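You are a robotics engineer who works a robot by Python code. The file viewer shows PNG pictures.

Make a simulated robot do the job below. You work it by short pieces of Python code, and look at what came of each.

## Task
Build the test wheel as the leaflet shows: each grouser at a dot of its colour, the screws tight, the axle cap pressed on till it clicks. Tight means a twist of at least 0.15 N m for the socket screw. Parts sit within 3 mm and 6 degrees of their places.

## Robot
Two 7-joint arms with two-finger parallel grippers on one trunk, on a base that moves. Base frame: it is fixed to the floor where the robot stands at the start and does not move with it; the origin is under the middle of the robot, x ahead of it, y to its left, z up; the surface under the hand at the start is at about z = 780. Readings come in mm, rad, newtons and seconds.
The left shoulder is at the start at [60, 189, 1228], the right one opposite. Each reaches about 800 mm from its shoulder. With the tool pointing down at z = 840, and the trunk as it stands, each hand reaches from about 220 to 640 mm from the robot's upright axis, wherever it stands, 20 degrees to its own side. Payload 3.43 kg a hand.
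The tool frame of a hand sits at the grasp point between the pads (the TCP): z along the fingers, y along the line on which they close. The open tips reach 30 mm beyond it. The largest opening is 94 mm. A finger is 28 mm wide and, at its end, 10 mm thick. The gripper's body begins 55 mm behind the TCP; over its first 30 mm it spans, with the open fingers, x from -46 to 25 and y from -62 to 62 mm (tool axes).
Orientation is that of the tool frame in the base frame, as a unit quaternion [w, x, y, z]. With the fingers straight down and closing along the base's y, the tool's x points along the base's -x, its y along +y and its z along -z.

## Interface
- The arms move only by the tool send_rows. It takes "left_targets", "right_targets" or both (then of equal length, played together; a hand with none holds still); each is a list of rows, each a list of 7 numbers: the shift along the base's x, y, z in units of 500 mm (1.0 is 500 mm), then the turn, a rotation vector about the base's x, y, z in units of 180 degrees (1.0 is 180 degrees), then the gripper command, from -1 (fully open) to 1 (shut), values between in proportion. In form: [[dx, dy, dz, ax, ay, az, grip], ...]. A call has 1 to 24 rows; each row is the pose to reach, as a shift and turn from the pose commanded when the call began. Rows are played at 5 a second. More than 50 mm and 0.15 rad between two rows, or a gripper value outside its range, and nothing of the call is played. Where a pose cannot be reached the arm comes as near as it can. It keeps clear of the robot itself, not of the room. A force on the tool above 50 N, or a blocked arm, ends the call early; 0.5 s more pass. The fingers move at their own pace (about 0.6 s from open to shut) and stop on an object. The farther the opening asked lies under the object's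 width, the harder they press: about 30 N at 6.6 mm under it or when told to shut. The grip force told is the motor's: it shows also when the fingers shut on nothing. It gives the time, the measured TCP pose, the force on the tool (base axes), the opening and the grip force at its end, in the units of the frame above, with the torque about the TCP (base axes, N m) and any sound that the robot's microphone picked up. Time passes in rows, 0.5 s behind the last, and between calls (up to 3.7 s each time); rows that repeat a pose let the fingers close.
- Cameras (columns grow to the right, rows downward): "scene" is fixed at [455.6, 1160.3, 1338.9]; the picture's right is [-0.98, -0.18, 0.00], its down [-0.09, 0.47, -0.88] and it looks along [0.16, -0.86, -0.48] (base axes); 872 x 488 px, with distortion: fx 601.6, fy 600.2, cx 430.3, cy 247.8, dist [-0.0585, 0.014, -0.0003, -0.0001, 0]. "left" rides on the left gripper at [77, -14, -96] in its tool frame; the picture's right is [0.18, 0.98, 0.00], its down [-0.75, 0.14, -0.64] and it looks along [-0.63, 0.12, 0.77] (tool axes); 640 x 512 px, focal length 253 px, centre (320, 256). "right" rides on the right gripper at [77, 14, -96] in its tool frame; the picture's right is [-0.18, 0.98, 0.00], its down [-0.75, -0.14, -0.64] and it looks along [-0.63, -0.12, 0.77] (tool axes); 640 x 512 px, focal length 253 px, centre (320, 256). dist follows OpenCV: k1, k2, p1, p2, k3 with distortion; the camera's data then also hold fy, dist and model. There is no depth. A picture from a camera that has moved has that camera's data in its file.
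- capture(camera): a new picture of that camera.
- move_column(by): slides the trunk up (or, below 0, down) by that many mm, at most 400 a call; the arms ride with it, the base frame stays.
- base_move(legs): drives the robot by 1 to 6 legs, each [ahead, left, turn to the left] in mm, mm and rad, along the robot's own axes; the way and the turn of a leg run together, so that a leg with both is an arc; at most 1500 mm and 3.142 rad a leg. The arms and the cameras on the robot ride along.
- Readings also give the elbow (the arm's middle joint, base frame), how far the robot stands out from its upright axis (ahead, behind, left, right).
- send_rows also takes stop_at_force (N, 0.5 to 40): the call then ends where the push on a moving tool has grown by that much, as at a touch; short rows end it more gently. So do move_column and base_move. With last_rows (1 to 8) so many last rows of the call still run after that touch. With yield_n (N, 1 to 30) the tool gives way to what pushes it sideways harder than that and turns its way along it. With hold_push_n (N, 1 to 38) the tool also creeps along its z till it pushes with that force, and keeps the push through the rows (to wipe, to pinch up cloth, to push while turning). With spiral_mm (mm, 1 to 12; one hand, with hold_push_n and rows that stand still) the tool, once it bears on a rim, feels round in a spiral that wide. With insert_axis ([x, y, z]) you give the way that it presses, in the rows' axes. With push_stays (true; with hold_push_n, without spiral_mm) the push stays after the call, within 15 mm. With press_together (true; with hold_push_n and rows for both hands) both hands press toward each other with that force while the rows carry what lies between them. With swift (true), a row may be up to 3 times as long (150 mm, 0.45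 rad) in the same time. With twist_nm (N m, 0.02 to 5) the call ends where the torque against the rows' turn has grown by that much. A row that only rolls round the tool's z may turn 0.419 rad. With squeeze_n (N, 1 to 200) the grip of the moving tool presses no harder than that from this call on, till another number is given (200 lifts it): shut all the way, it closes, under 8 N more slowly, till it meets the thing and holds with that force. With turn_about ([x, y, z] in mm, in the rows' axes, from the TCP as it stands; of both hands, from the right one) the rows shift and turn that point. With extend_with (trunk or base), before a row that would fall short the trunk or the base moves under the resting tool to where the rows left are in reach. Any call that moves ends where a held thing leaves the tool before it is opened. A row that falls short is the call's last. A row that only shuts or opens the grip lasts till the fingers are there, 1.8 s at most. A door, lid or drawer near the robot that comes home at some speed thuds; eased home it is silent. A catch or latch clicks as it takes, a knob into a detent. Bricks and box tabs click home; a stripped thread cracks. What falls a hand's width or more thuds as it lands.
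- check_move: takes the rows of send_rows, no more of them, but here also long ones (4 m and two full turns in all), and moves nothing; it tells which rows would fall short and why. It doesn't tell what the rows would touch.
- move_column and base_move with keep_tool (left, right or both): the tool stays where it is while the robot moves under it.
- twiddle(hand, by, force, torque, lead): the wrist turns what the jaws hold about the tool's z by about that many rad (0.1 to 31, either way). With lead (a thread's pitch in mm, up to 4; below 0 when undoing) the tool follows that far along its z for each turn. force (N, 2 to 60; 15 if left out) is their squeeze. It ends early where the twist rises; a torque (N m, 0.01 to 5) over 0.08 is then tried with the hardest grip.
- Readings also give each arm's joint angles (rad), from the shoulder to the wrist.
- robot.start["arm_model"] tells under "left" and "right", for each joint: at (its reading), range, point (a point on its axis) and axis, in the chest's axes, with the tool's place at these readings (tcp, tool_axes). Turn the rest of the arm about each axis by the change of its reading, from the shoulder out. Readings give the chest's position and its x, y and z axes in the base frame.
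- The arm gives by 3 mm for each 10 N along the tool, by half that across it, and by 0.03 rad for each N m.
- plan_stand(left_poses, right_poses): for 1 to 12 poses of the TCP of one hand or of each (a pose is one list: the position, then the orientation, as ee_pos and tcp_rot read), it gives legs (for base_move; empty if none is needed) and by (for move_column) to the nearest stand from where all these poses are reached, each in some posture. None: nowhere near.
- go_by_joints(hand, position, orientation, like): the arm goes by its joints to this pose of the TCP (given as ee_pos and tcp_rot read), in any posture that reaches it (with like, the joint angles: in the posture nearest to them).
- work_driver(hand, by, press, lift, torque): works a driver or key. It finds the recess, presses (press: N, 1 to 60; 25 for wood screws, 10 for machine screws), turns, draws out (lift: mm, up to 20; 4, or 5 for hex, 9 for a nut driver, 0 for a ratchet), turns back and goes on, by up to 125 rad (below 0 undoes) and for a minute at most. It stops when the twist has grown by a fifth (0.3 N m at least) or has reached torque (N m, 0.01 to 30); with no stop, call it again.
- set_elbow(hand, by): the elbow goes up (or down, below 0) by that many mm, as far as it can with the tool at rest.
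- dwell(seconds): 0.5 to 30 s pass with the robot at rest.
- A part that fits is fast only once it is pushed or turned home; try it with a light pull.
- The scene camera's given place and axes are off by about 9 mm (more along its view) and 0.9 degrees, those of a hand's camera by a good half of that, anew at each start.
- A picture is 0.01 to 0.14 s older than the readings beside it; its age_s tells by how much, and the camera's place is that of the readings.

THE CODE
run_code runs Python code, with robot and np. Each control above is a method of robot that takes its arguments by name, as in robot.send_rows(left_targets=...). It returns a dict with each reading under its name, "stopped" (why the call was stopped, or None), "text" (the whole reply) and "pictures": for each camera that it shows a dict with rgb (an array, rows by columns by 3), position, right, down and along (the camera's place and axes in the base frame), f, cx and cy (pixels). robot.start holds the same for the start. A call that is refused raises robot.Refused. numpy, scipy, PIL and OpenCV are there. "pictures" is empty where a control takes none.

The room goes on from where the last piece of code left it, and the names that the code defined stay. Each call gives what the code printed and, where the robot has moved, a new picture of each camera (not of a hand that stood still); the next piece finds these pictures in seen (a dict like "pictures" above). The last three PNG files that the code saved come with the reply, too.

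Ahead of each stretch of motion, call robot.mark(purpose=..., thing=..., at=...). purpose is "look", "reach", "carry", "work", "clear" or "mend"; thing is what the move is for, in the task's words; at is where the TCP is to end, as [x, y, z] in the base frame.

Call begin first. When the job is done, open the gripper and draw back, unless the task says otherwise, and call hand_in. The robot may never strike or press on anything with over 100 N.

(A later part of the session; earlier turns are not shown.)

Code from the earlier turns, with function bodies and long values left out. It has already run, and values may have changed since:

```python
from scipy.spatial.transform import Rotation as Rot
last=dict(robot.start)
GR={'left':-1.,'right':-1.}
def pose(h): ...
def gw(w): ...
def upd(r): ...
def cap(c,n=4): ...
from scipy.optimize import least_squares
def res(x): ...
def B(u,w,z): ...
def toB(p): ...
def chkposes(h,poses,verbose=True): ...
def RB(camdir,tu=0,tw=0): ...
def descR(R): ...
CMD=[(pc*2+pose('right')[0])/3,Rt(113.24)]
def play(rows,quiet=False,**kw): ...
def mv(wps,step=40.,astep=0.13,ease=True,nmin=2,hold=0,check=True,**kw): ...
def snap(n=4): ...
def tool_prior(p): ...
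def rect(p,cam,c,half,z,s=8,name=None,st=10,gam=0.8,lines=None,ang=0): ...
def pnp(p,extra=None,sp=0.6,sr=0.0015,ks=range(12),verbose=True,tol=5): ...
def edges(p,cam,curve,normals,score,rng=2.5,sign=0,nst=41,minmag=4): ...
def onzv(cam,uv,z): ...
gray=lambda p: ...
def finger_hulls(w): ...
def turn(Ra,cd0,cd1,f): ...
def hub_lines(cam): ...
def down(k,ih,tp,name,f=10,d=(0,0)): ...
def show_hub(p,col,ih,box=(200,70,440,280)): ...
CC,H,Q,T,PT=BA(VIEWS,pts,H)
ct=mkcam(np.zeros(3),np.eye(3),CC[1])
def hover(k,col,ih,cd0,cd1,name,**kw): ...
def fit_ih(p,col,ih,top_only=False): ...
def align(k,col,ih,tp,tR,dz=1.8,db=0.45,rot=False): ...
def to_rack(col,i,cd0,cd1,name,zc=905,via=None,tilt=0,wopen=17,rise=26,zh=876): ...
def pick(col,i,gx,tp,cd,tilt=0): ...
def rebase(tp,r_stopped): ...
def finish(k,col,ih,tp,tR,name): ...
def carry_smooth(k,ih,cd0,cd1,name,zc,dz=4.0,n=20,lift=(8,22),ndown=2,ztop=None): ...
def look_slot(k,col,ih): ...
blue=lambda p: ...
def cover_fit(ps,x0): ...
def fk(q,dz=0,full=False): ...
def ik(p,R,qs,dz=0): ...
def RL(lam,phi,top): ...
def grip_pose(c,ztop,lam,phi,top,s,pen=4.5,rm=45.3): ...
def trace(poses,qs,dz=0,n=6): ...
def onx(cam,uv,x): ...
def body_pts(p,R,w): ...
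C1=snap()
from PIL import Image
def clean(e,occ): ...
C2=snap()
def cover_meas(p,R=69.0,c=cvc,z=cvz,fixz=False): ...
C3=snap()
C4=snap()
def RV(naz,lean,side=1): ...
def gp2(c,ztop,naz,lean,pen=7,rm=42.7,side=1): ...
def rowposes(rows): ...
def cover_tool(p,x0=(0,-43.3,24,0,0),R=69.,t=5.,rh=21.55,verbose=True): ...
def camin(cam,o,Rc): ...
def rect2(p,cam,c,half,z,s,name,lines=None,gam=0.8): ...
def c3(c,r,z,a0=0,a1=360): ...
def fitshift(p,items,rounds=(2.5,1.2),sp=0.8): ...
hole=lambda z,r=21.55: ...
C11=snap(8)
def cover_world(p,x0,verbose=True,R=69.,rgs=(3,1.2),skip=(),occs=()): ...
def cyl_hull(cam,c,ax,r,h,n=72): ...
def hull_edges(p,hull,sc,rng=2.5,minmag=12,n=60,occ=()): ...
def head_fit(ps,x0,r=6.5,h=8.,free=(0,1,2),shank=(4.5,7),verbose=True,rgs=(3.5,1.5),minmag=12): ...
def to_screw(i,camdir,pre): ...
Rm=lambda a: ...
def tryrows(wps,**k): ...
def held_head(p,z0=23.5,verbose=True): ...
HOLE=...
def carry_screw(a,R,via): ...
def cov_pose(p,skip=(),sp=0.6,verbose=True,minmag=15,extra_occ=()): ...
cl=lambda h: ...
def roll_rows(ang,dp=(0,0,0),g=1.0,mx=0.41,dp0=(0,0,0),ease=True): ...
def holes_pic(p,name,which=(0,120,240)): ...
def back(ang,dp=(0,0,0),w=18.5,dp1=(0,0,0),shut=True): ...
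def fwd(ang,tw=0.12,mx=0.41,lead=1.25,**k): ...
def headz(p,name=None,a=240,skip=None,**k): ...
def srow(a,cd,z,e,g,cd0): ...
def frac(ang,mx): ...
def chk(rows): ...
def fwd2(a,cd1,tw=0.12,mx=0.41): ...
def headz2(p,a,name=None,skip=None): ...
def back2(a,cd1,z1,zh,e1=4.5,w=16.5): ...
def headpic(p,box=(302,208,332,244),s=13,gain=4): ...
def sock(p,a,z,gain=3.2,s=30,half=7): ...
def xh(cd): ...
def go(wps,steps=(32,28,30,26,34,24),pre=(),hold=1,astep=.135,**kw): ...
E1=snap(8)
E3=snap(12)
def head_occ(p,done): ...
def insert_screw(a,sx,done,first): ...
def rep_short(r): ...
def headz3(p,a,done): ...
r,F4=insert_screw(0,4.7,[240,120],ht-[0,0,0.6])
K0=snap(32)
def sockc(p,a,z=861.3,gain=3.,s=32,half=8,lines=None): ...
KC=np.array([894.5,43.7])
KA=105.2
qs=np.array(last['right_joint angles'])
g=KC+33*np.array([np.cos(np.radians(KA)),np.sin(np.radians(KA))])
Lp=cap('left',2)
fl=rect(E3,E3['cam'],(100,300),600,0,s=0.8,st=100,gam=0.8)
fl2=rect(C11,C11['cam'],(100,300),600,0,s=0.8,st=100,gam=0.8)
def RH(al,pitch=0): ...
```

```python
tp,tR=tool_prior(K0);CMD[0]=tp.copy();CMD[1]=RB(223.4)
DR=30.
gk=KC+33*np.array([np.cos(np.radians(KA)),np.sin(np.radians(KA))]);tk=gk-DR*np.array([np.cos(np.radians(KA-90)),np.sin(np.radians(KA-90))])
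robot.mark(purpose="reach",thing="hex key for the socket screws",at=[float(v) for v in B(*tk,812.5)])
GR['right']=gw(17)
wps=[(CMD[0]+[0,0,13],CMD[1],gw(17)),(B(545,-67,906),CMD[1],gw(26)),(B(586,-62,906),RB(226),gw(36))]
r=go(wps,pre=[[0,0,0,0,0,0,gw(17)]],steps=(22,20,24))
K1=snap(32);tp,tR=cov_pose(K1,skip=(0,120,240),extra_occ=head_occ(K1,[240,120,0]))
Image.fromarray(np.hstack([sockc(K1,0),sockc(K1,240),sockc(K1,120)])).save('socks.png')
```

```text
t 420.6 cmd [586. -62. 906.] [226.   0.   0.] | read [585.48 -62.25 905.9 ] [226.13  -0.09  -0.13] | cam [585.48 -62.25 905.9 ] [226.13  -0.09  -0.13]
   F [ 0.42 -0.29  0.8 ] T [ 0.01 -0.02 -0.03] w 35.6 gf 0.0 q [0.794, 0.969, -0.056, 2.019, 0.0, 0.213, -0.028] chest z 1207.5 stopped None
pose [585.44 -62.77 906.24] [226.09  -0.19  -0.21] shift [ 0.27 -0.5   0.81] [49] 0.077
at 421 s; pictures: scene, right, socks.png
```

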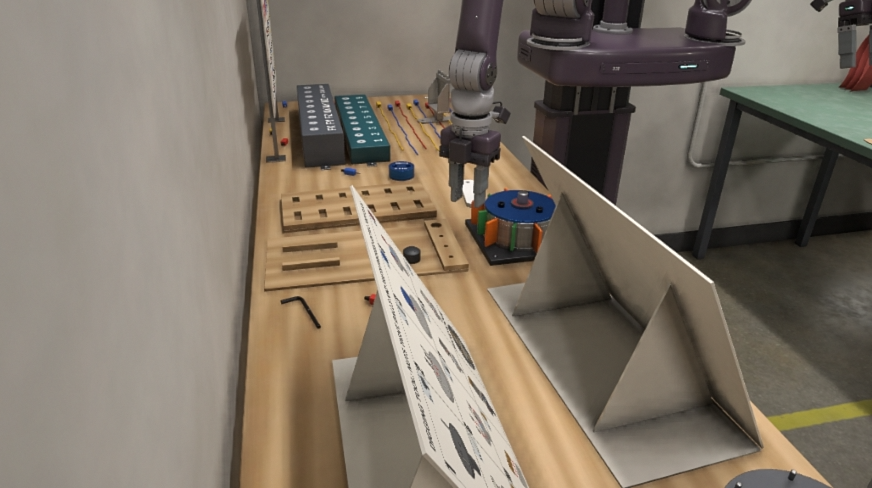

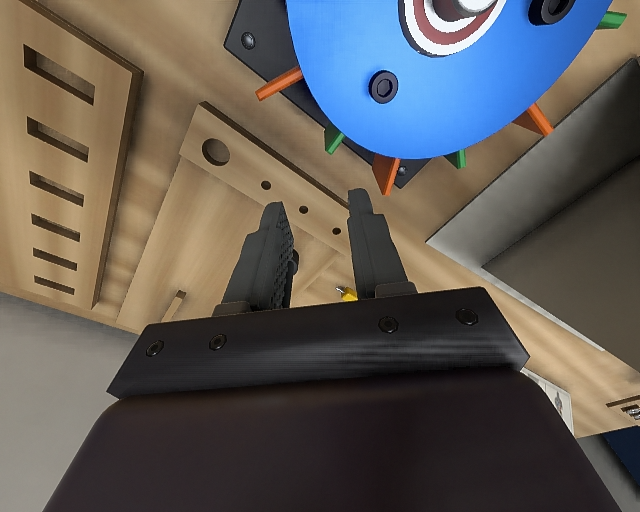

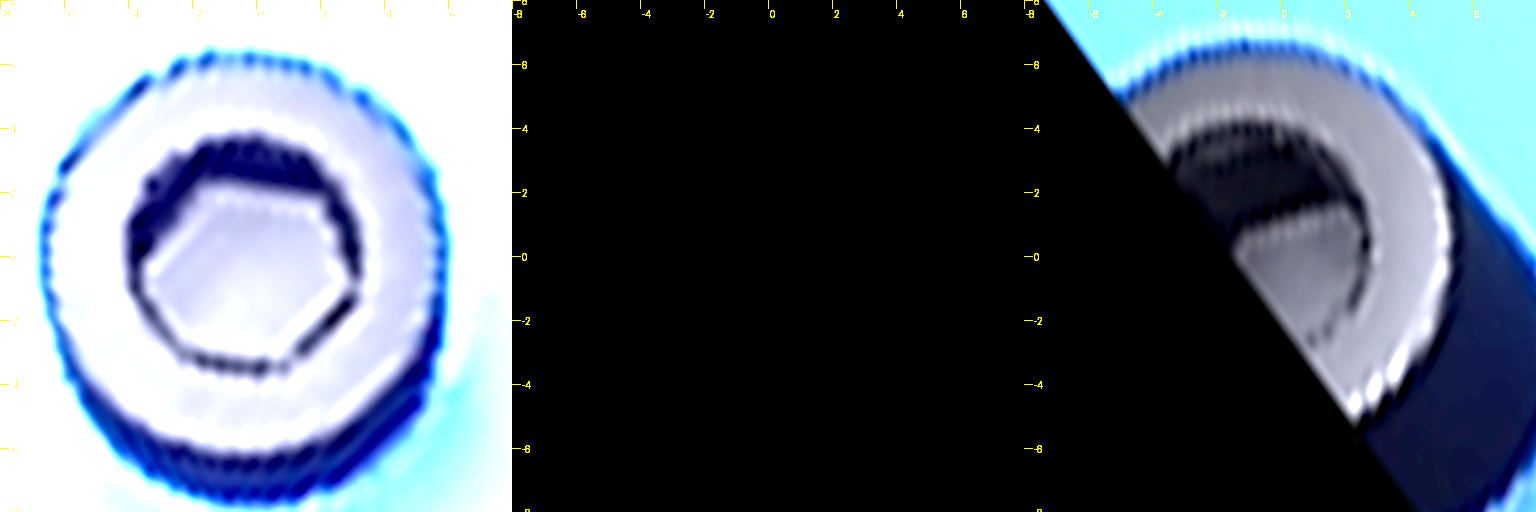

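```python
DRV=245.
Rk=RB(KA+180);ph=B(tk[0],tk[1]-DRV,858)
wps=[(B(700,-112,890),RB(252),gw(56)),(ph,Rk,gw(78))]
r=go(wps,steps=(38,34,36,32),hold=0)
pb=pose('right')
r=upd(robot.base_move(legs=[[DRV,0,0]]))
print(r['stopped'],[l for l in r['text'].split('\n') if not l.startswith(('left_','right_'))])
K2=snap(12);tp,tR=tool_prior(K2);CMD[0]=CMD[0]+(tp-pb[0]);print(toB(tp),descR(tR),toB(CMD[0]))
pnp(K2)
rect(K2,K2['cam'],(870,75),80,784,s=6,st=10,gam=0.6,name='key.png')
```

```text
t 423.9 cmd [ 856.9  -177.32  858.  ] [285.2   0.    0. ] | read [ 855.73 -176.74  858.2 ] [285.57   0.09   0.08] | cam [ 855.73 -176.74  858.2 ] [285.57   0.09   0.08]
   F [0.3 0.2 0.1] T [-0.01  0.03  0.  ] w 77.6 gf 0.2 q [1.307, 1.566, -0.236, 0.948, 0.002, 0.862, -1.581] chest z 1208.2 stopped None
None ['time_s: 426.1', 'trunk travel left (down, up): [-781.0, 209.0]', 'robot x, y, heading: [179.1, -75.4, 1.977]', 'stands out: [265.0, 263.0, 493.0, 777.0]', 'chest position: [180.7, -72.5, 1207.9]', 'chest axes: [[-0.3956, 0.9184, -0.0011], [-0.9184, -0.3956, 0.0012], [0.0007, 0.0015, 1.0]]']
[855.53  64.12 857.  ] [285.57   0.03  -0.07] [856.7   63.54 856.8 ]
pnp [] [855.53  64.12 857.  ] [285.57   0.03  -0.07] shift [0. 0. 0.] res px 0.00
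at 426 s; pictures: scene, right, left, key.png
```

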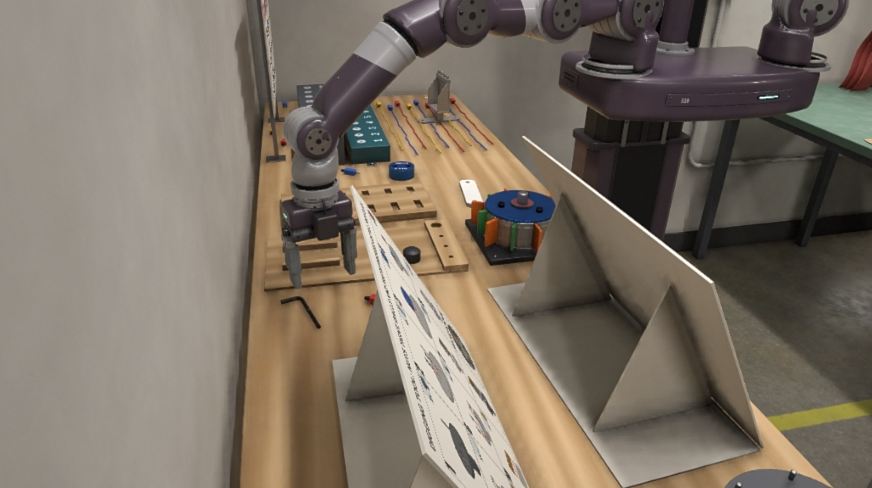

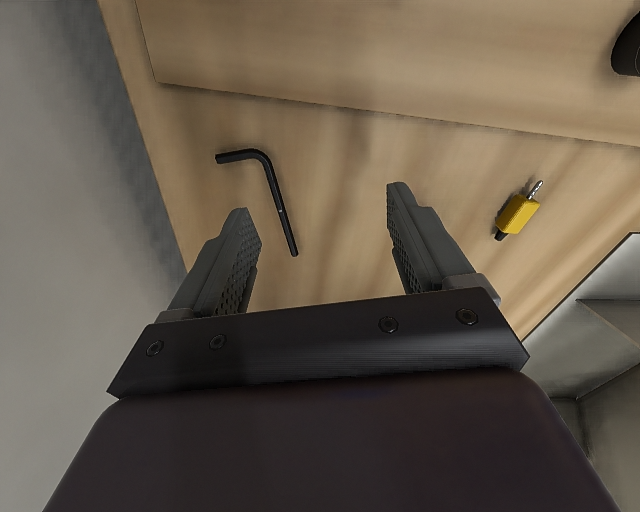

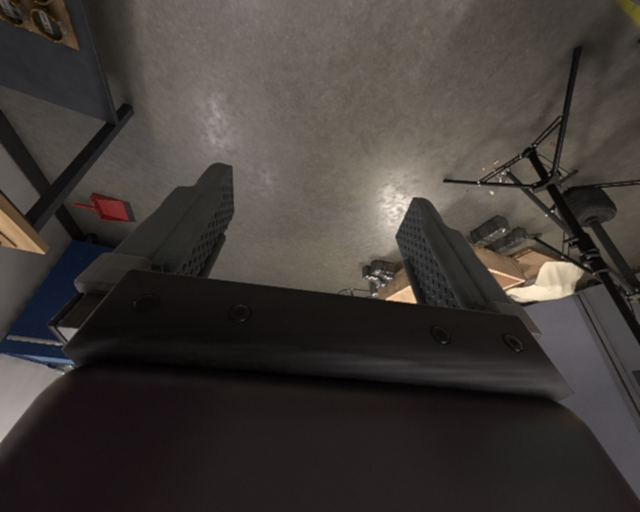

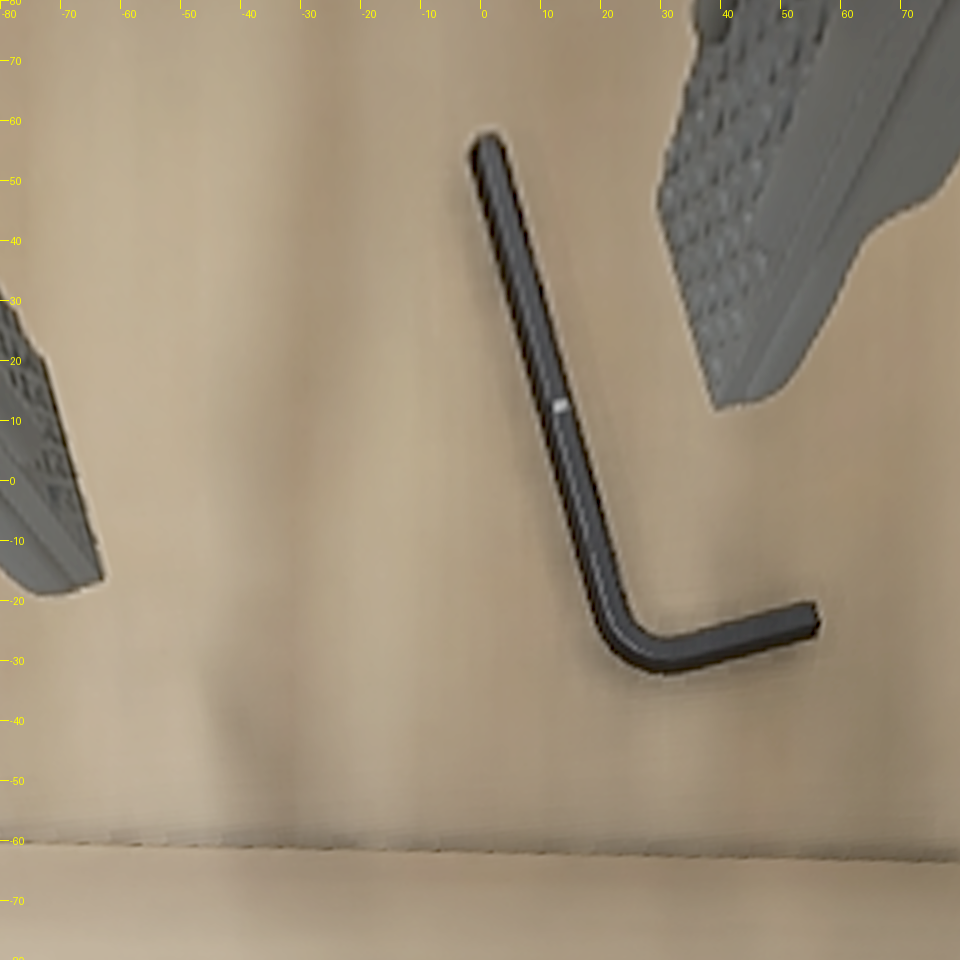

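```python
def key_fit(p,cam,o,dL,dS,tsL,tsS,zn=None,minmag=8,occ=None,rng=3):
    "key in the plane through o spanned by dL,dS; returns the corner, both directions, tips"
    sc=gray(p);n3=np.cross(dL,dS);occ=finger_hulls(p['w']) if occ is None else occ
    def onp(uv):
        c=camin(cam,o,np.c_[dL,dS,n3]);return onzv(c,uv,0)[:,:2]
    res=[]
    for d,n,ts,i in((dL,dS,tsL,0),(dS,dL,tsS,1)):
        C_=o+np.array(ts)[:,None]*d;N=np.tile(n,(len(ts),1));ks=[]
        for sg in(1,-1):
            e=clean(edges(p,cam,C_+sg*3.4*N,sg*N,sc,rng,1,minmag=minmag),occ);X=onp(e[:,:2])
            s=least_squares(lambda k:np.polyval(k,X[:,i])-X[:,1-i],[0,sg*3.4],loss='soft_l1',f_scale=.15);ks.append(s.x)
        k=(ks[0]+ks[1])/2;Lr=(90,33.5)[i]
        e=edges(p,cam,(o+Lr*d+np.polyval(k,Lr)*n)[None],d[None],sc,7,1,nst=101,minmag=minmag)
        res.append((k,np.polyval(ks[0]-ks[1],np.mean(ts)),onp(e[:,:2])[0] if len(e) else np.array([np.nan]*2)))
    kL,kS=res[0][0],res[1][0];s_=(kL[0]*np.polyval(kS,0)+kL[1])/(1-kL[0]*kS[0]);l_=np.polyval(kS,s_)
    print('corner (l,s)',round(l_,2),round(s_,2),'angles',np.degrees([kL[0],kS[0]]).round(2),'widths',round(res[0][1],2),round(res[1][1],2),'tips',res[0][2],res[1][2])
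    return o+l_*dL+s_*dS,res
c,res=key_fit(K2,K2['cam'],B(*KC,784),xh(KA),xh(KA-90),np.arange(14,84,3.),np.arange(13,30,1.5))
tp,tR=K2['T'];print(toB(c),'corner in tool',tR.T@(c-tp))
print(robot.check_move(right_targets=[[0,0,-46/500,0,0,0,gw(78)]])['text'])
```

```text
corner (l,s) -0.16 -0.05 angles [ 0.   -0.11] widths 6.5 6.54 tips [92.27 -0.04] [-0.22 33.1 ]
[894.49  43.53 784.  ] corner in tool [ 30.19 -32.    73.04]
every row is in reach
at 426 s; pictures: scene
```

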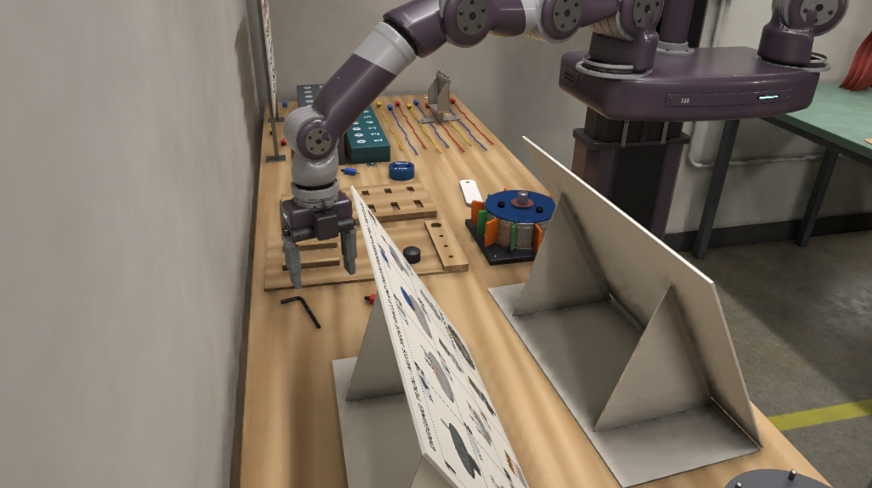

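```python
CMD[1]=RB(285.2)
p1=CMD[0]+CMD[1]@np.array([2.5,-1.2,0]);p1[2]=817.5
r=mv([(p1,CMD[1],gw(78))],step=18)
r=play([list(np.array([0,0,-q])/500)+[0,0,0,gw(78)] for q in np.arange(1.5,9.1,1.0)],stop_at_force=2.5)
K3=snap(12);pnp(K3);tp,tR=K3['T']
Image.fromarray(K3['rgb']).crop((120,80,480,320)).resize((1080,720),Image.LANCZOS).save('k3.png')
```

```text
t 427.3 cmd [858.51  61.44 817.5 ] [285.2   0.    0. ] | read [857.57  60.89 818.3 ] [285.57  -0.08   0.09] | cam [857.57  60.89 818.3 ] [285.57  -0.08   0.09]
   F [ 1.54 -0.23  0.7 ] T [0.   0.03 0.02] w 77.6 gf 0.1 q [1.312, 1.71, -0.232, 0.771, 0.002, 0.892, -1.587] chest z 1207.7 stopped None
t 429.2 cmd [858.51  61.44 809.  ] [285.2   0.    0. ] | read [857.71  61.48 810.  ] [285.57  -0.08   0.09] | cam [857.71  61.48 810.  ] [285.57  -0.08   0.09]
   F [-0.13 -0.05  0.4 ] T [ 0.02 -0.04  0.02] w 77.6 gf 0.0 q [1.312, 1.74, -0.232, 0.735, 0.002, 0.899, -1.587] chest z 1207.6 stopped None
pnp [] [857.3   61.13 811.13] [285.59  -0.07   0.1 ] shift [0. 0. 0.] res px 0.00
at 429 s; pictures: scene, right, k3.png
```

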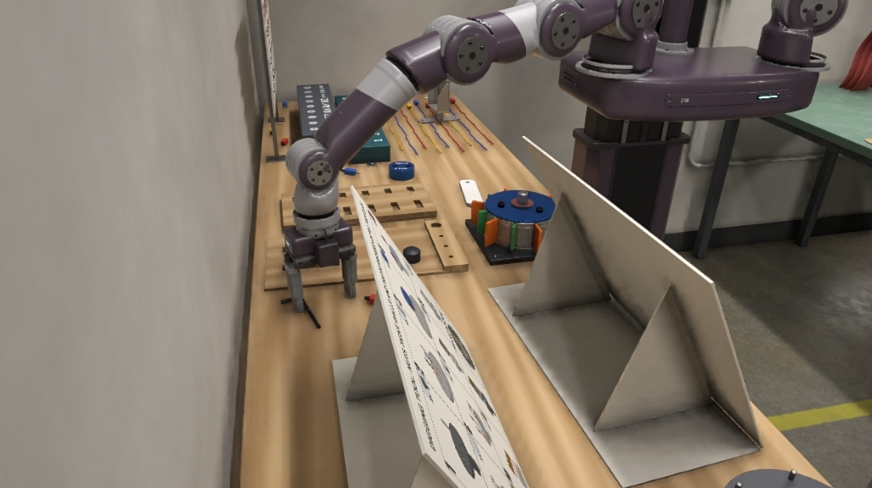

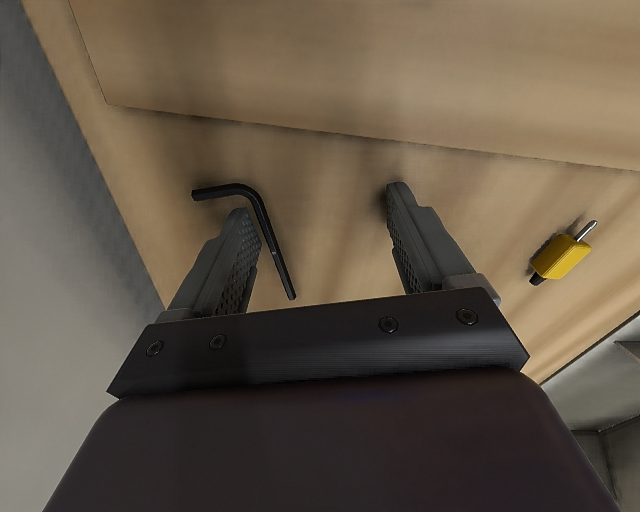

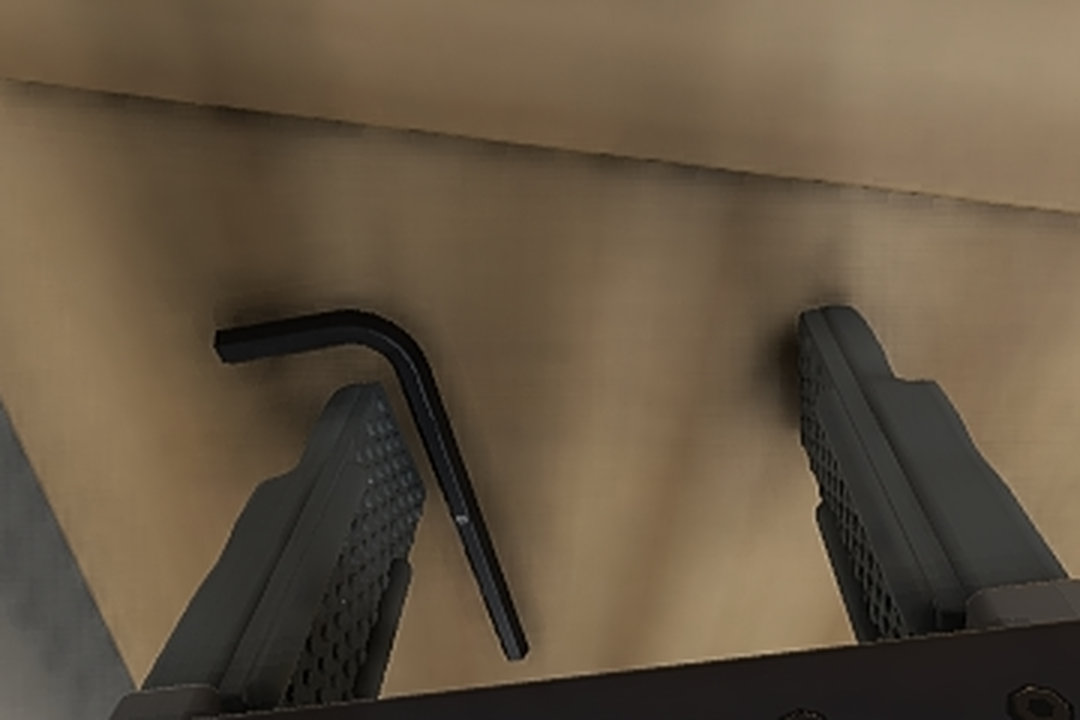

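```python
for z_ in (783,784):
    c2,_=key_fit(K2,K2['cam'],B(*KC,z_),xh(KA),xh(KA-90),np.arange(14,84,3.),np.arange(13,30,1.5))
    c3_,_=key_fit(K3,K3['cam'],B(*KC,z_),xh(KA),xh(KA-90),np.arange(14,84,3.),np.arange(13,30,1.5));print(z_,toB(c2),toB(c3_))
r=play([list(np.array([0,0,-q])/500)+[0,0,0,gw(78)] for q in (0.7,1.4,2.1,2.8,3.5)],stop_at_force=2.5)
```

```text
corner (l,s) 0.05 0.18 angles [-0.    0.05] widths 6.56 6.58 tips [93.09  0.18] [ 0.08 33.56]
corner (l,s) 0.48 0.67 angles [-0.01 -0.04] widths 6.61 6.55 tips [94.87  0.66] [ 0.46 34.7 ]
783 [894.66  43.8  783.  ] [895.02  44.34 783.  ]
corner (l,s) -0.16 -0.05 angles [ 0.   -0.11] widths 6.5 6.54 tips [92.27 -0.04] [-0.22 33.1 ]
corner (l,s) 0.1 0.28 angles [ 0.07 -0.02] widths 6.56 6.53 tips [93.72  0.39] [ 0.08 34.06]
784 [894.49  43.53 784.  ] [894.74  43.87 784.  ]
t 430.3 cmd [858.51  61.44 805.5 ] [285.2   0.    0. ] | read [858.15  61.73 809.5 ] [285.57   0.     0.  ] | cam [858.15  61.73 809.5 ] [285.57   0.     0.  ]
   F [ 0.76 -0.    0.4 ] T [-0.03  0.01 -0.01] w 77.6 gf 0.1 q [1.312, 1.749, -0.234, 0.717, 0.0, 0.908, -1.585] chest z 1207.6 stopped stopped in row 3 (right hand): the force on the tool changed by as much as was asked; the commanded pose now lies on the row's line, as far along as the tool got
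  >> stopped in row 3 (right hand): the force on the tool changed by as much as was asked; the commanded pose now lies on the row's line, as far along as the tool got
at 430 s; pictures: scene
```

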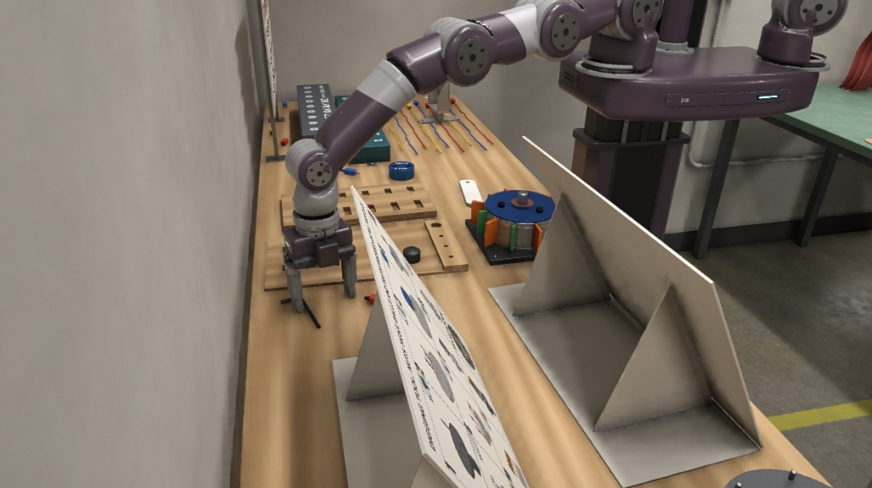

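```python
CMD[0][2]=808.7
rows=[[0,0,0,0,0,0,gw(w_)] for w_ in (70,60,48,36,25,16)]+[[0,0,-0.4/500,0,0,0,gw(10)],[0,0,-0.4/500,0,0,0,1.0],[0,0,-0.4/500,0,0,0,1.0]]
r=play(rows)
K4=snap(12);pnp(K4);tp,tR=K4['T']
Image.fromarray(K4['rgb']).crop((220,140,400,320)).resize((1080,1080),Image.LANCZOS).save('k4.png')
```

```text
t 432.6 cmd [858.51  61.44 808.3 ] [285.2   0.    0. ] | read [858.06  61.77 809.7 ] [285.62   0.08  -0.09] | cam [858.06  61.77 809.7 ] [285.62   0.08  -0.09]
   F [0.17 0.91 1.1 ] T [ 0.03  0.02 -0.01] w 6.2 gf 29.9 q [1.311, 1.744, -0.232, 0.726, -0.003, 0.902, -1.581] chest z 1207.6 stopped None
pnp [] [857.19  61.82 810.06] [285.63   0.07  -0.14] shift [0. 0. 0.] res px 0.00
at 433 s; pictures: scene, right, k4.png
```

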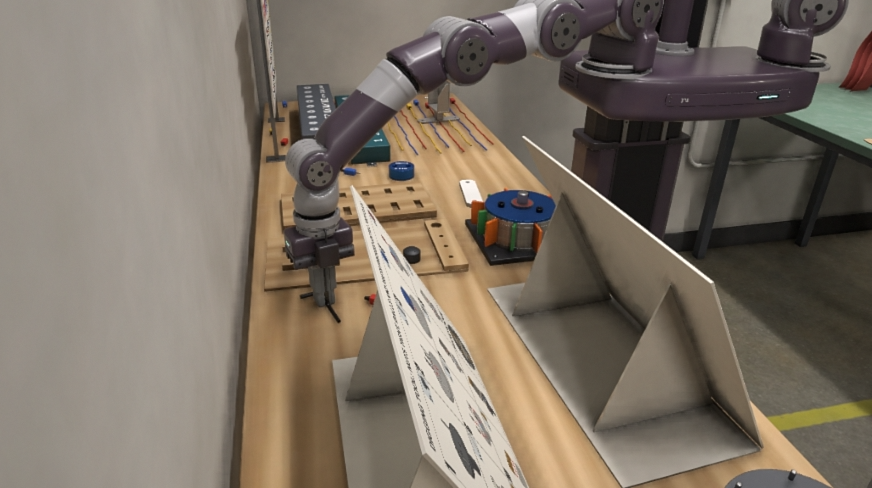

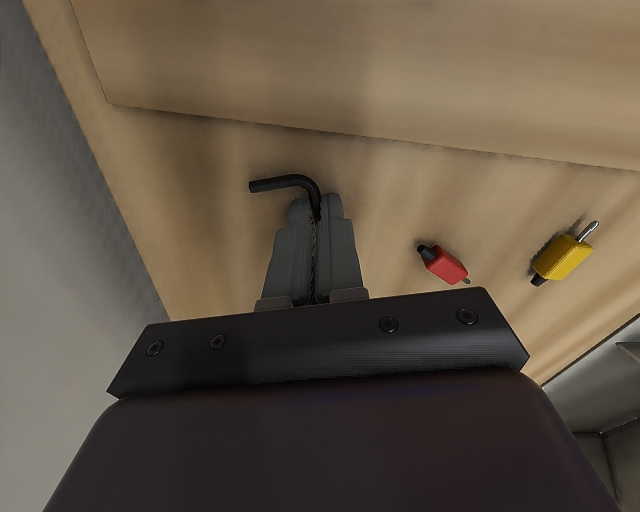

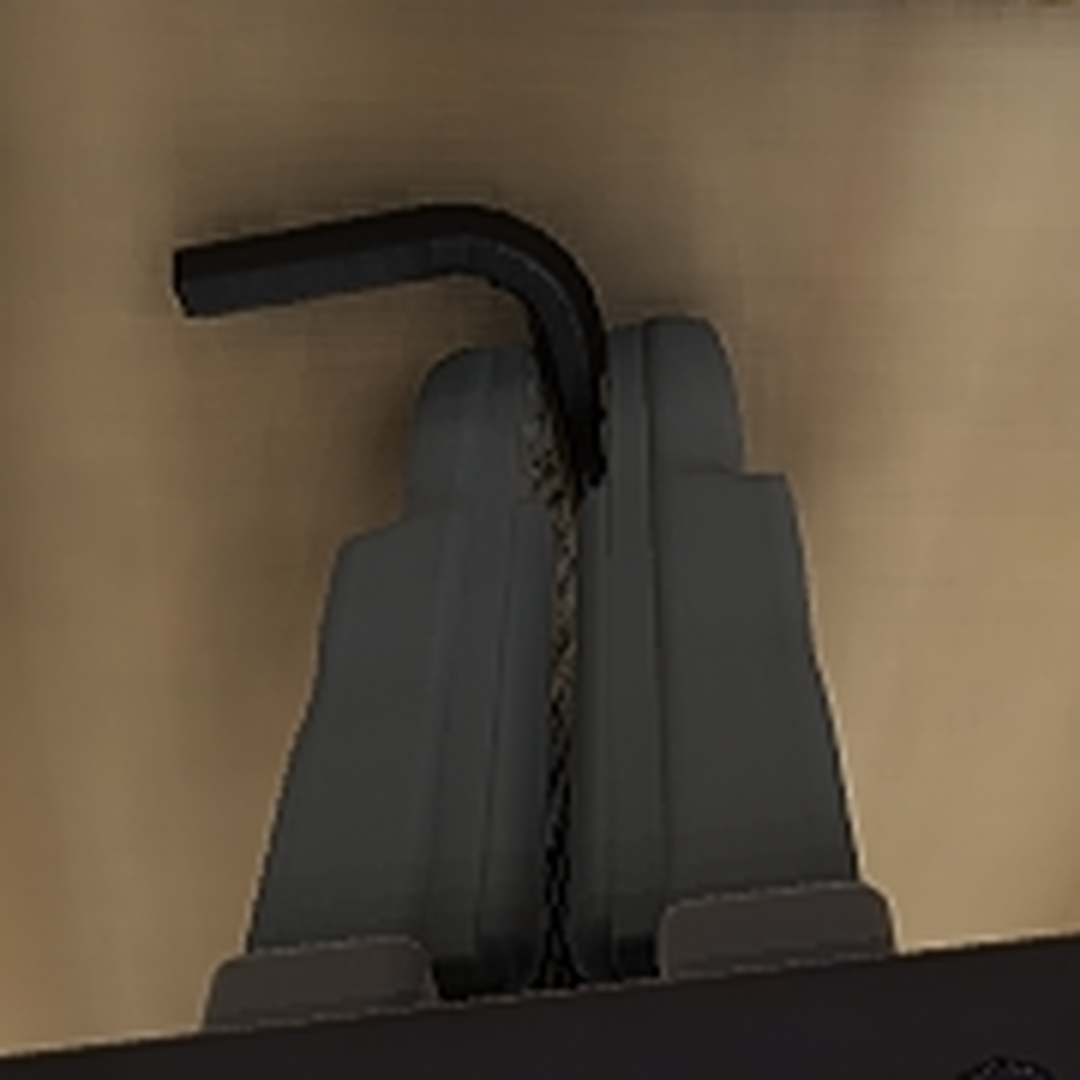

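```python
robot.mark(purpose="carry",thing="hex key for the socket screws",at=[float(v) for v in B(*HOLE[0],890)+27*xh(53)-27*xh(143)])
r=mv([(CMD[0]+[0,0,10],CMD[1],1.0)],step=4,hold=1)
K5=snap(16);pnp(K5)
EX,EY,EZ=np.eye(3)
def key_tool(p,x0=27.5,z0=27.0):
    sc=gray(p);o=np.array([x0,0,z0]);out=[]
    ts=np.arange(13,31,1.0);C_=o-ts[:,None]*EY;N=np.tile(EX,(len(ts),1));ks=[]
    for sg in(1,-1):
        e=edges(p,ct,C_+sg*3.4*N,sg*N,sc,3,1,minmag=6);X=onzv(ct,e[:,:2],z0);ks.append(np.polyfit(X[:,1],X[:,0],1))
    k=(ks[0]+ks[1])/2;e=edges(p,ct,np.array([[np.polyval(k,-33.5),-33.5,z0]]),-EY[None],sc,6,1,nst=101,minmag=6)
    tip=onzv(ct,e[:,:2],z0)[0] if len(e) else None
    print('short arm x at y=0 %.2f at -33 %.2f slope %.2f deg width %.2f tip'%(k[1],np.polyval(k,-33),np.degrees(k[0]),np.polyval(ks[0]-ks[1],-22)),tip)
    return k,tip
key_tool(K4);key_tool(K5)
Image.fromarray(np.hstack([p['rgb'][160:230,235:335] for p in (K4,K5)])).resize((1400,490),Image.BICUBIC).save('k5.png')
```

```text
t 434.3 cmd [858.51  61.44 818.3 ] [285.2   0.    0. ] | read [857.02  62.65 819.1 ] [285.62  -0.02  -0.32] | cam [857.02  62.65 819.1 ] [285.62  -0.02  -0.32]
   F [0.04 0.09 0.5 ] T [0.01 0.01 0.  ] w 6.2 gf 30.4 q [1.309, 1.702, -0.227, 0.777, -0.005, 0.888, -1.578] chest z 1207.6 stopped None
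pnp [] [857.09  62.21 819.72] [285.61   0.03  -0.29] shift [0. 0. 0.] res px 0.00
short arm x at y=0 26.26 at -33 26.20 slope 0.10 deg width 6.63 tip [ 26.2  -33.02  27.  ]
short arm x at y=0 26.17 at -33 26.28 slope -0.18 deg width 6.60 tip [ 26.28 -33.    27.  ]
at 434 s; pictures: scene, right, k5.png
```

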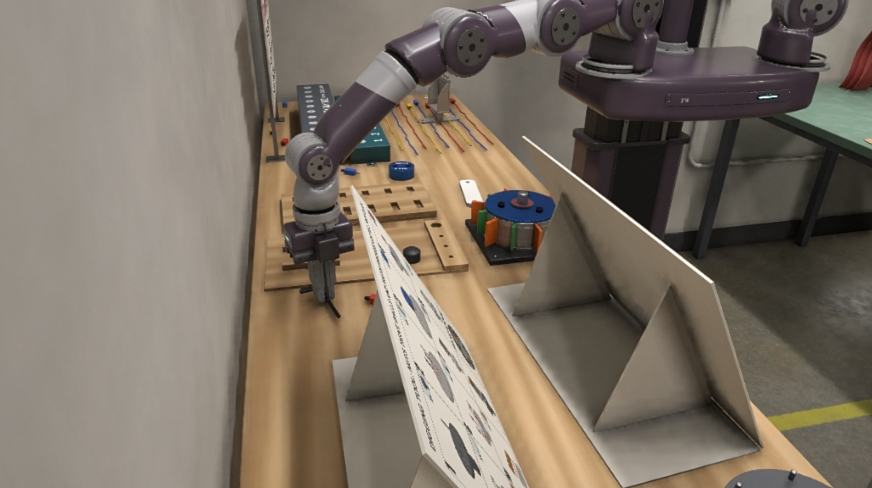

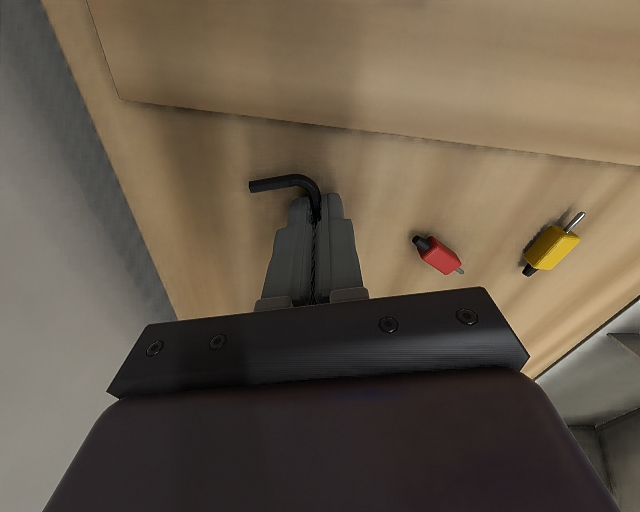

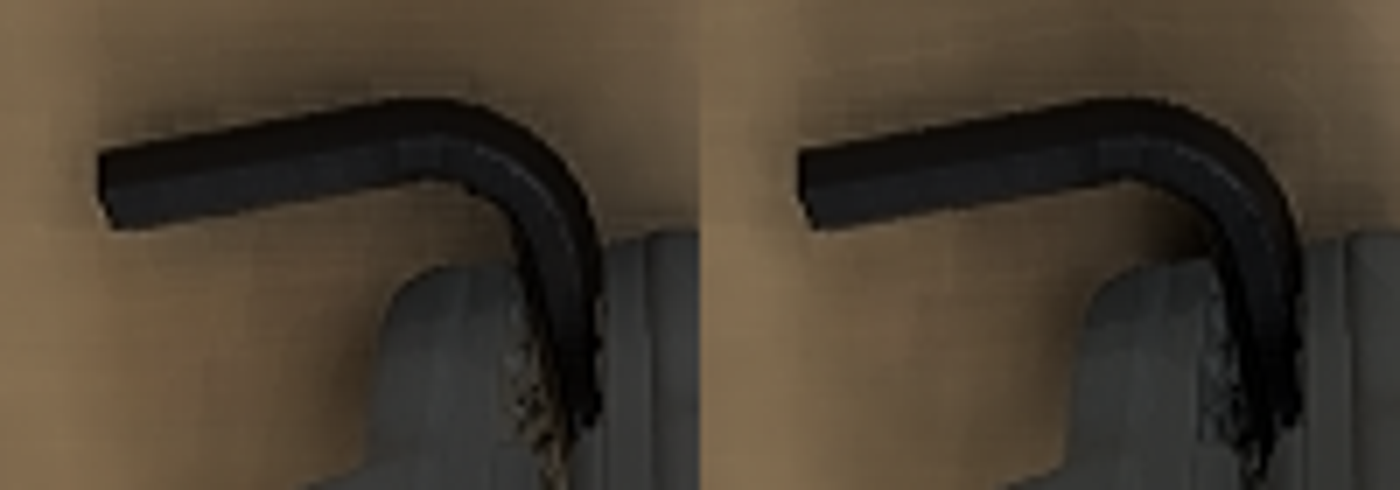

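```python
r=mv([(CMD[0]+B(-25,-8,48),CMD[1],1.0)],step=25)
pb=tool_prior(snap(2))
r=upd(robot.base_move(legs=[[-DRV+2,0,0]]))
print(r['stopped'],[l for l in r['text'].split('\n') if not l.startswith(('left_','right_'))])
K6=snap(12);pnp(K6);tp,tR=K6['T'];CMD[0]=CMD[0]+(tp-pb[0]);print(toB(CMD[0]),r['right_width'])
key_tool(K6)
AL=53.;KT=np.array([26.25,-31.8,26.7])
def level_pose(al,dz):
    R_=RH(al);return B(*HOLE[0],861.3+dz)-R_@KT,R_
qs=np.array(last['right_joint angles']);print(qs)
for dz in (0,30):
  for q5 in (2.0,-2.0):
    p_,R_=level_pose(AL,dz);sols=[]
    for q7 in (-2,0,2):
        q,e=ik(p_,R_,np.array([1.3,1.2,0.5,1.3,q5,-1.7,q7]));sols.append((round(e,1),q.round(2).tolist()))
    print(dz,toB(p_).round(),min(sols))
```

```text
t 435.5 cmd [833.51  53.44 866.3 ] [285.2   0.    0. ] | read [833.13  53.47 867.5 ] [285.57   0.     0.  ] | cam [833.13  53.47 867.5 ] [285.57   0.     0.  ]
   F [1.06 0.19 0.1 ] T [0.   0.01 0.02] w 6.2 gf 29.8 q [1.314, 1.41, -0.162, 1.161, 0.0, 0.733, -1.587] chest z 1207.6 stopped None
None ['time_s: 437.7', 'trunk travel left (down, up): [-781.0, 209.0]', 'robot x, y, heading: [275.2, -299.2, 1.975]', 'stands out: [263.0, 264.0, 493.0, 751.0]', 'chest position: [277.6, -296.5, 1207.4]', 'chest axes: [[-0.3942, 0.919, 0.0007], [-0.919, -0.3942, 0.0012], [0.0014, -0.0001, 1.0]]']
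pnp [] [ 832.21 -190.88  868.41] [285.47  -0.07   0.  ] shift [0. 0. 0.] res px 0.00
[ 833.57 -191.73  867.18] 6.2
short arm x at y=0 26.38 at -33 26.25 slope 0.22 deg width 6.51 tip [ 26.25 -32.96  27.  ]
[ 1.31  1.41 -0.16  1.16  0.    0.73 -1.59]
0 [554. -69. 893.] (np.float64(126.2), [1.2, 1.37, -0.22, 2.02, 1.16, 0.96, -1.65])
0 [554. -69. 893.] (np.float64(0.0), [1.24, 1.44, 0.49, 0.88, -2.15, -1.75, 1.84])
30 [554. -69. 923.] (np.float64(128.2), [1.2, 1.28, -0.22, 2.09, 1.17, 0.96, -1.63])
30 [554. -69. 923.] (np.float64(0.0), [1.24, 1.33, 0.51, 1.0, -2.15, -1.74, 1.82])
at 438 s; pictures: scene, right, left
```

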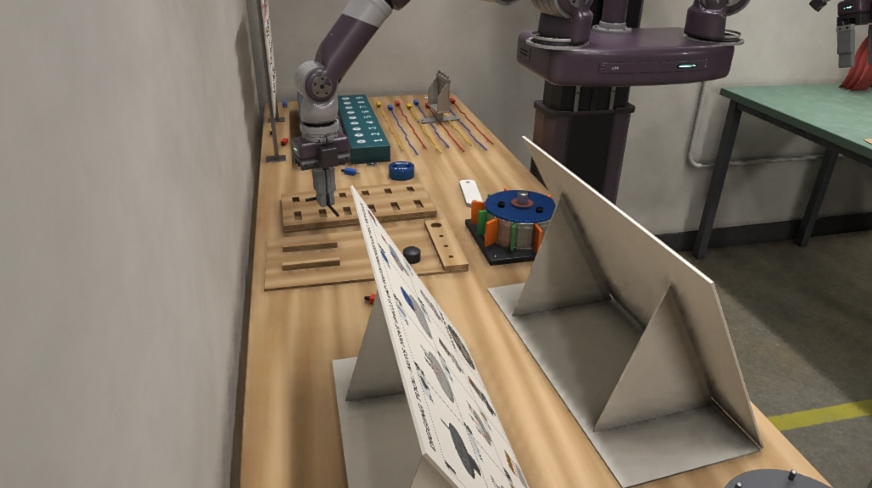

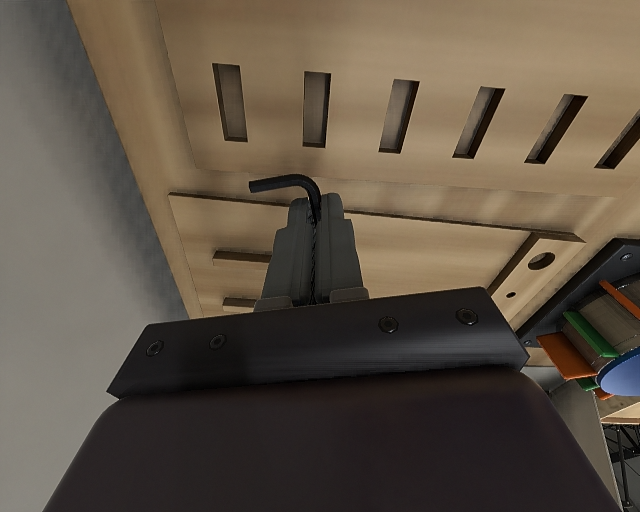

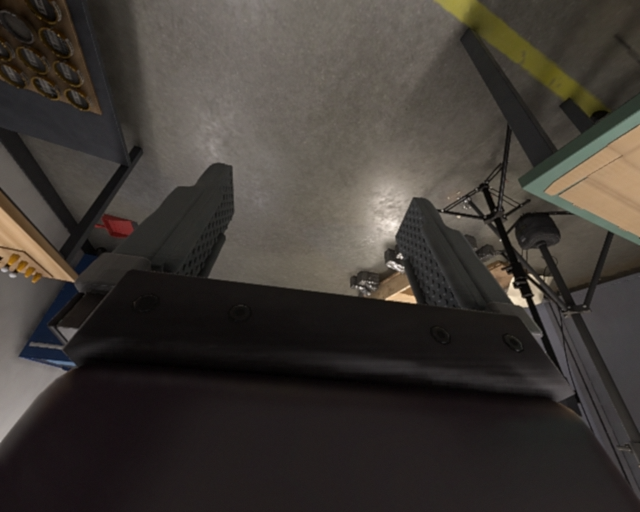

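```python
def keypts(p,R): return toB((p+np.array([[26,-32,27],[26,0,27],[-66,0,27.]])@R.T).T).T
def tracej(q0_,q1_,n=10):
    a=fk(q0_)[0];b=fk(q1_)[0]
    for t in np.linspace(0,1,n+1):
        q=q0_+(q1_-q0_)*t;p_,R_,J=fk(q,full=True);P_=np.vstack([body_pts(p_,R_,6),keypts(p_,R_)]);d=(p_-a)-((p_-a)@(b-a))/((b-a)@(b-a))*(b-a)
        print(round(t,1),toB(p_).round(),'z',toB(R_[:,2]).round(2),'off',round(np.linalg.norm(d)),'minz',P_[:,2].min().round(),'maxu',P_[:,0].max().round(),'maxw',P_[:,1].max().round(),'minw',P_[:,1].min().round(),'wrist',toB(J[5]).round())
ph,Rh=level_pose(AL,34)
qh,e=ik(ph,Rh,np.array([1.24,1.33,0.51,1.0,-2.15,-1.74,1.82]));tracej(qs,qh)
# rows that lean the tool outward first, then sweep it round
def jrows(q0_,q1_,n):
    return [fk(q0_+(q1_-q0_)*t)[:2] for t in np.linspace(0,1,n+1)[1:]]
print(chkposes('right',jrows(qs,qh,20))[:300])
Ps=jrows(qs,qh,40);print(sum(Rot.from_matrix(Ps[i+1][1]@Ps[i][1].T).magnitude() for i in range(39)),Rot.from_matrix(Rh@CMD[1].T).magnitude())
```

```text
0.0 [ 835. -191.  867.] z [-0.  0. -1.] off 0 minz 837.0 maxu 902.0 maxw -128.0 minw -300.0 wrist [ 835. -192. 1072.]
0.1 [ 874. -198.  856.] z [ 0.23 -0.04 -0.97] off 10 minz 823.0 maxu 924.0 maxw -134.0 minw -301.0 wrist [ 827. -190. 1055.]
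0.2 [ 906. -185.  854.] z [ 0.43  0.02 -0.9 ] off 34 minz 821.0 maxu 946.0 maxw -119.0 minw -290.0 wrist [ 819. -189. 1039.]
0.3 [ 922. -155.  856.] z [ 0.55  0.16 -0.82] off 69 minz 821.0 maxu 963.0 maxw -86.0 minw -276.0 wrist [ 809. -188. 1024.]
0.4 [ 916. -112.  859.] z [ 0.58  0.37 -0.73] off 106 minz 824.0 maxu 958.0 maxw -43.0 minw -251.0 wrist [ 798. -187. 1008.]
0.5 [887. -66. 861.] z [ 0.49  0.59 -0.64] off 135 minz 824.0 maxu 928.0 maxw -2.0 minw -235.0 wrist [ 787. -187.  993.]
0.6 [834. -28. 864.] z [ 0.29  0.78 -0.56] off 150 minz 816.0 maxu 882.0 maxw 29.0 minw -226.0 wrist [ 774. -187.  979.]
0.7 [764.  -7. 870.] z [ 0.02  0.89 -0.47] off 143 minz 814.0 maxu 837.0 maxw 46.0 minw -215.0 wrist [ 761. -188.  965.]
0.8 [687.  -6. 881.] z [-0.29  0.89 -0.35] off 114 minz 827.0 maxu 807.0 maxw 48.0 minw -210.0 wrist [ 748. -189.  952.]
0.9 [614. -29. 900.] z [-0.58  0.79 -0.19] off 64 minz 845.0 maxu 783.0 maxw 33.0 minw -222.0 wrist [ 733. -191.  939.]
1.0 [554. -69. 927.] z [-0.8  0.6 -0. ] off 0 minz 865.0 maxu 745.0 maxw -0.0 minw -229.0 wrist [ 718. -192.  927.]
every row is in reach
3.437663980777085 1.7655720187179393
at 438 s; pictures: scene
```

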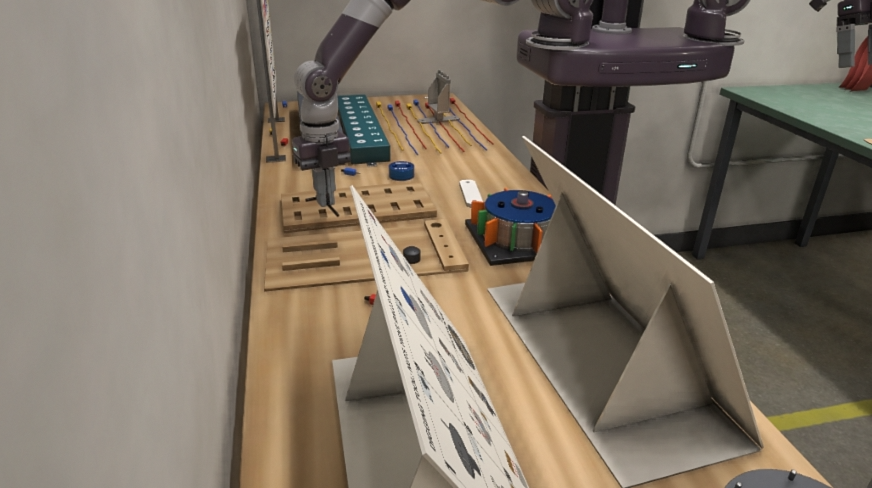

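```python
def armq(wr,q0_):
    f=lambda v:np.r_[fk(np.r_[v,q0_[4:]],full=True)[2][5]-wr,20*(v[2]-q0_[2])]
    return least_squares(f,q0_[:4]).x
from scipy.interpolate import PchipInterpolator
best=None
qa=np.r_[armq(B(715,-192,1095),np.array([1.25,1.1,0.15,1.5,0,0,0])),0,-0.12,-1.35]
qb=np.r_[armq(B(705,-192,1030),np.array([1.25,1.1,0.35,1.3,0,0,0])),-1.05,-0.75,0.15]
W=np.array([qs,qa,qb,qh]);sp=PchipInterpolator([0,0.3,0.62,1],W)
tt=np.linspace(0,1,201);PP=[fk(sp(t))[:2] for t in tt]
da=np.array([max(Rot.from_matrix(PP[i+1][1]@PP[i][1].T).magnitude()/0.14,np.linalg.norm(PP[i+1][0]-PP[i][0])/42) for i in range(200)]);S_=np.r_[0,np.cumsum(da)];print(S_[-1])
n=24;v=np.ones(n);v[0]=v[-1]=0.5;ts=np.interp(np.cumsum(v)/v.sum()*S_[-1],S_,tt)
e0p=CMD[0]-PP[0][0];e0R=Rot.from_matrix(CMD[1]@PP[0][1].T).as_rotvec();ROWS=[]
for t in ts:
    q=sp(t);p_,R_,J=fk(q,full=True);p_=p_+e0p*(1-t);R_=Rot.from_rotvec(e0R*(1-t)).as_matrix()@R_
    ROWS.append(list((p_-CMD[0])/500)+list(Rot.from_matrix(R_@CMD[1].T).as_rotvec()/np.pi)+[1.0])
    P_=np.vstack([body_pts(p_,R_,6),keypts(p_,R_)]);print(round(t,2),toB(p_).round(),toB(R_[:,2]).round(2),q[4:].round(2),'minz',P_[:,2].min().round(),'maxu',P_[:,0].max().round(),'maxw',P_[:,1].max().round())
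print(robot.check_move(right_targets=ROWS)['text'][:300])
```

```text
23.841577285922096
0.05 [ 825. -185.  877.] [ 0.07  0.02 -1.  ] [ 0.    0.58 -1.58] minz 846.0 maxu 888.0 maxw -121.0
0.14 [ 808. -174.  897.] [ 0.2   0.06 -0.98] [ 0.    0.29 -1.53] minz 865.0 maxu 862.0 maxw -109.0
0.23 [ 798. -168.  910.] [ 0.32  0.1  -0.94] [ 0.    0.06 -1.44] minz 877.0 maxu 843.0 maxw -100.0
0.3 [ 800. -162.  911.] [ 0.42  0.14 -0.9 ] [-0.   -0.12 -1.35] minz 877.0 maxu 843.0 maxw -93.0
0.37 [ 808. -153.  907.] [ 0.5   0.2  -0.84] [-0.09 -0.27 -1.16] minz 873.0 maxu 851.0 maxw -83.0
0.43 [ 812. -134.  905.] [ 0.53  0.29 -0.8 ] [-0.28 -0.38 -0.89] minz 870.0 maxu 854.0 maxw -63.0
0.48 [ 809. -111.  904.] [ 0.52  0.4  -0.75] [-0.48 -0.47 -0.63] minz 869.0 maxu 851.0 maxw -41.0
0.52 [801. -89. 903.] [ 0.48  0.5  -0.72] [-0.66 -0.55 -0.38] minz 868.0 maxu 842.0 maxw -21.0
0.56 [789. -69. 902.] [ 0.42  0.6  -0.68] [-0.83 -0.62 -0.16] minz 867.0 maxu 829.0 maxw -4.0
0.6 [774. -52. 902.] [ 0.34  0.68 -0.65] [-0.97 -0.7   0.04] minz 865.0 maxu 816.0 maxw 10.0
0.63 [757. -38. 903.] [ 0.26  0.75 -0.61] [-1.09 -0.78  0.21] minz 862.0 maxu 809.0 maxw 22.0
0.67 [740. -26. 904.] [ 0.17  0.81 -0.56] [-1.2  -0.86  0.37] minz 859.0 maxu 800.0 maxw 31.0
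0.7 [721. -17. 906.] [ 0.08  0.85 -0.51] [-1.3  -0.94  0.53] minz 855.0 maxu 790.0 maxw 38.0
0.74 [702. -10. 907.] [-0.02  0.88 -0.47] [-1.4  -1.02  0.67] minz 853.0 maxu 779.0 maxw 42.0
0.77 [683.  -7. 909.] [-0.12  0.9  -0.42] [-1.49 -1.1   0.81] minz 854.0 maxu 773.0 maxw 45.0
0.8 [664.  -7. 911.] [-0.22  0.9  -0.37] [-1.58 -1.18  0.95] minz 857.0 maxu 770.0 maxw 46.0
0.83 [646.  -9. 913.] [-0.32  0.89 -0.32] [-1.67 -1.26  1.08] minz 861.0 maxu 770.0 maxw 45.0
0.86 [628. -13. 914.] [-0.41  0.87 -0.27] [-1.75 -1.33  1.2 ] minz 867.0 maxu 770.0 maxw 43.0
0.88 [611. -19. 916.] [-0.5   0.84 -0.22] [-1.83 -1.41  1.32] minz 864.0 maxu 768.0 maxw 39.0
0.91 [596. -28. 919.] [-0.58  0.8  -0.17] [-1.9  -1.48  1.44] minz 862.0 maxu 764.0 maxw 33.0
0.94 [582. -38. 921.] [-0.65  0.75 -0.12] [-1.98 -1.56  1.56] minz 862.0 maxu 760.0 maxw 25.0
0.96 [570. -50. 923.] [-0.72  0.69 -0.07] [-2.05 -1.63  1.67] minz 862.0 maxu 754.0 maxw 16.0
0.99 [559. -62. 926.] [-0.77  0.63 -0.02] [-2.12 -1.71  1.78] minz 864.0 maxu 748.0 maxw 6.0
1.0 [554. -69. 927.] [-0.8  0.6 -0. ] [-2.15 -1.74  1.83] minz 865.0 maxu 745.0 maxw -0.0
every row is in reach
at 438 s; pictures: scene
```

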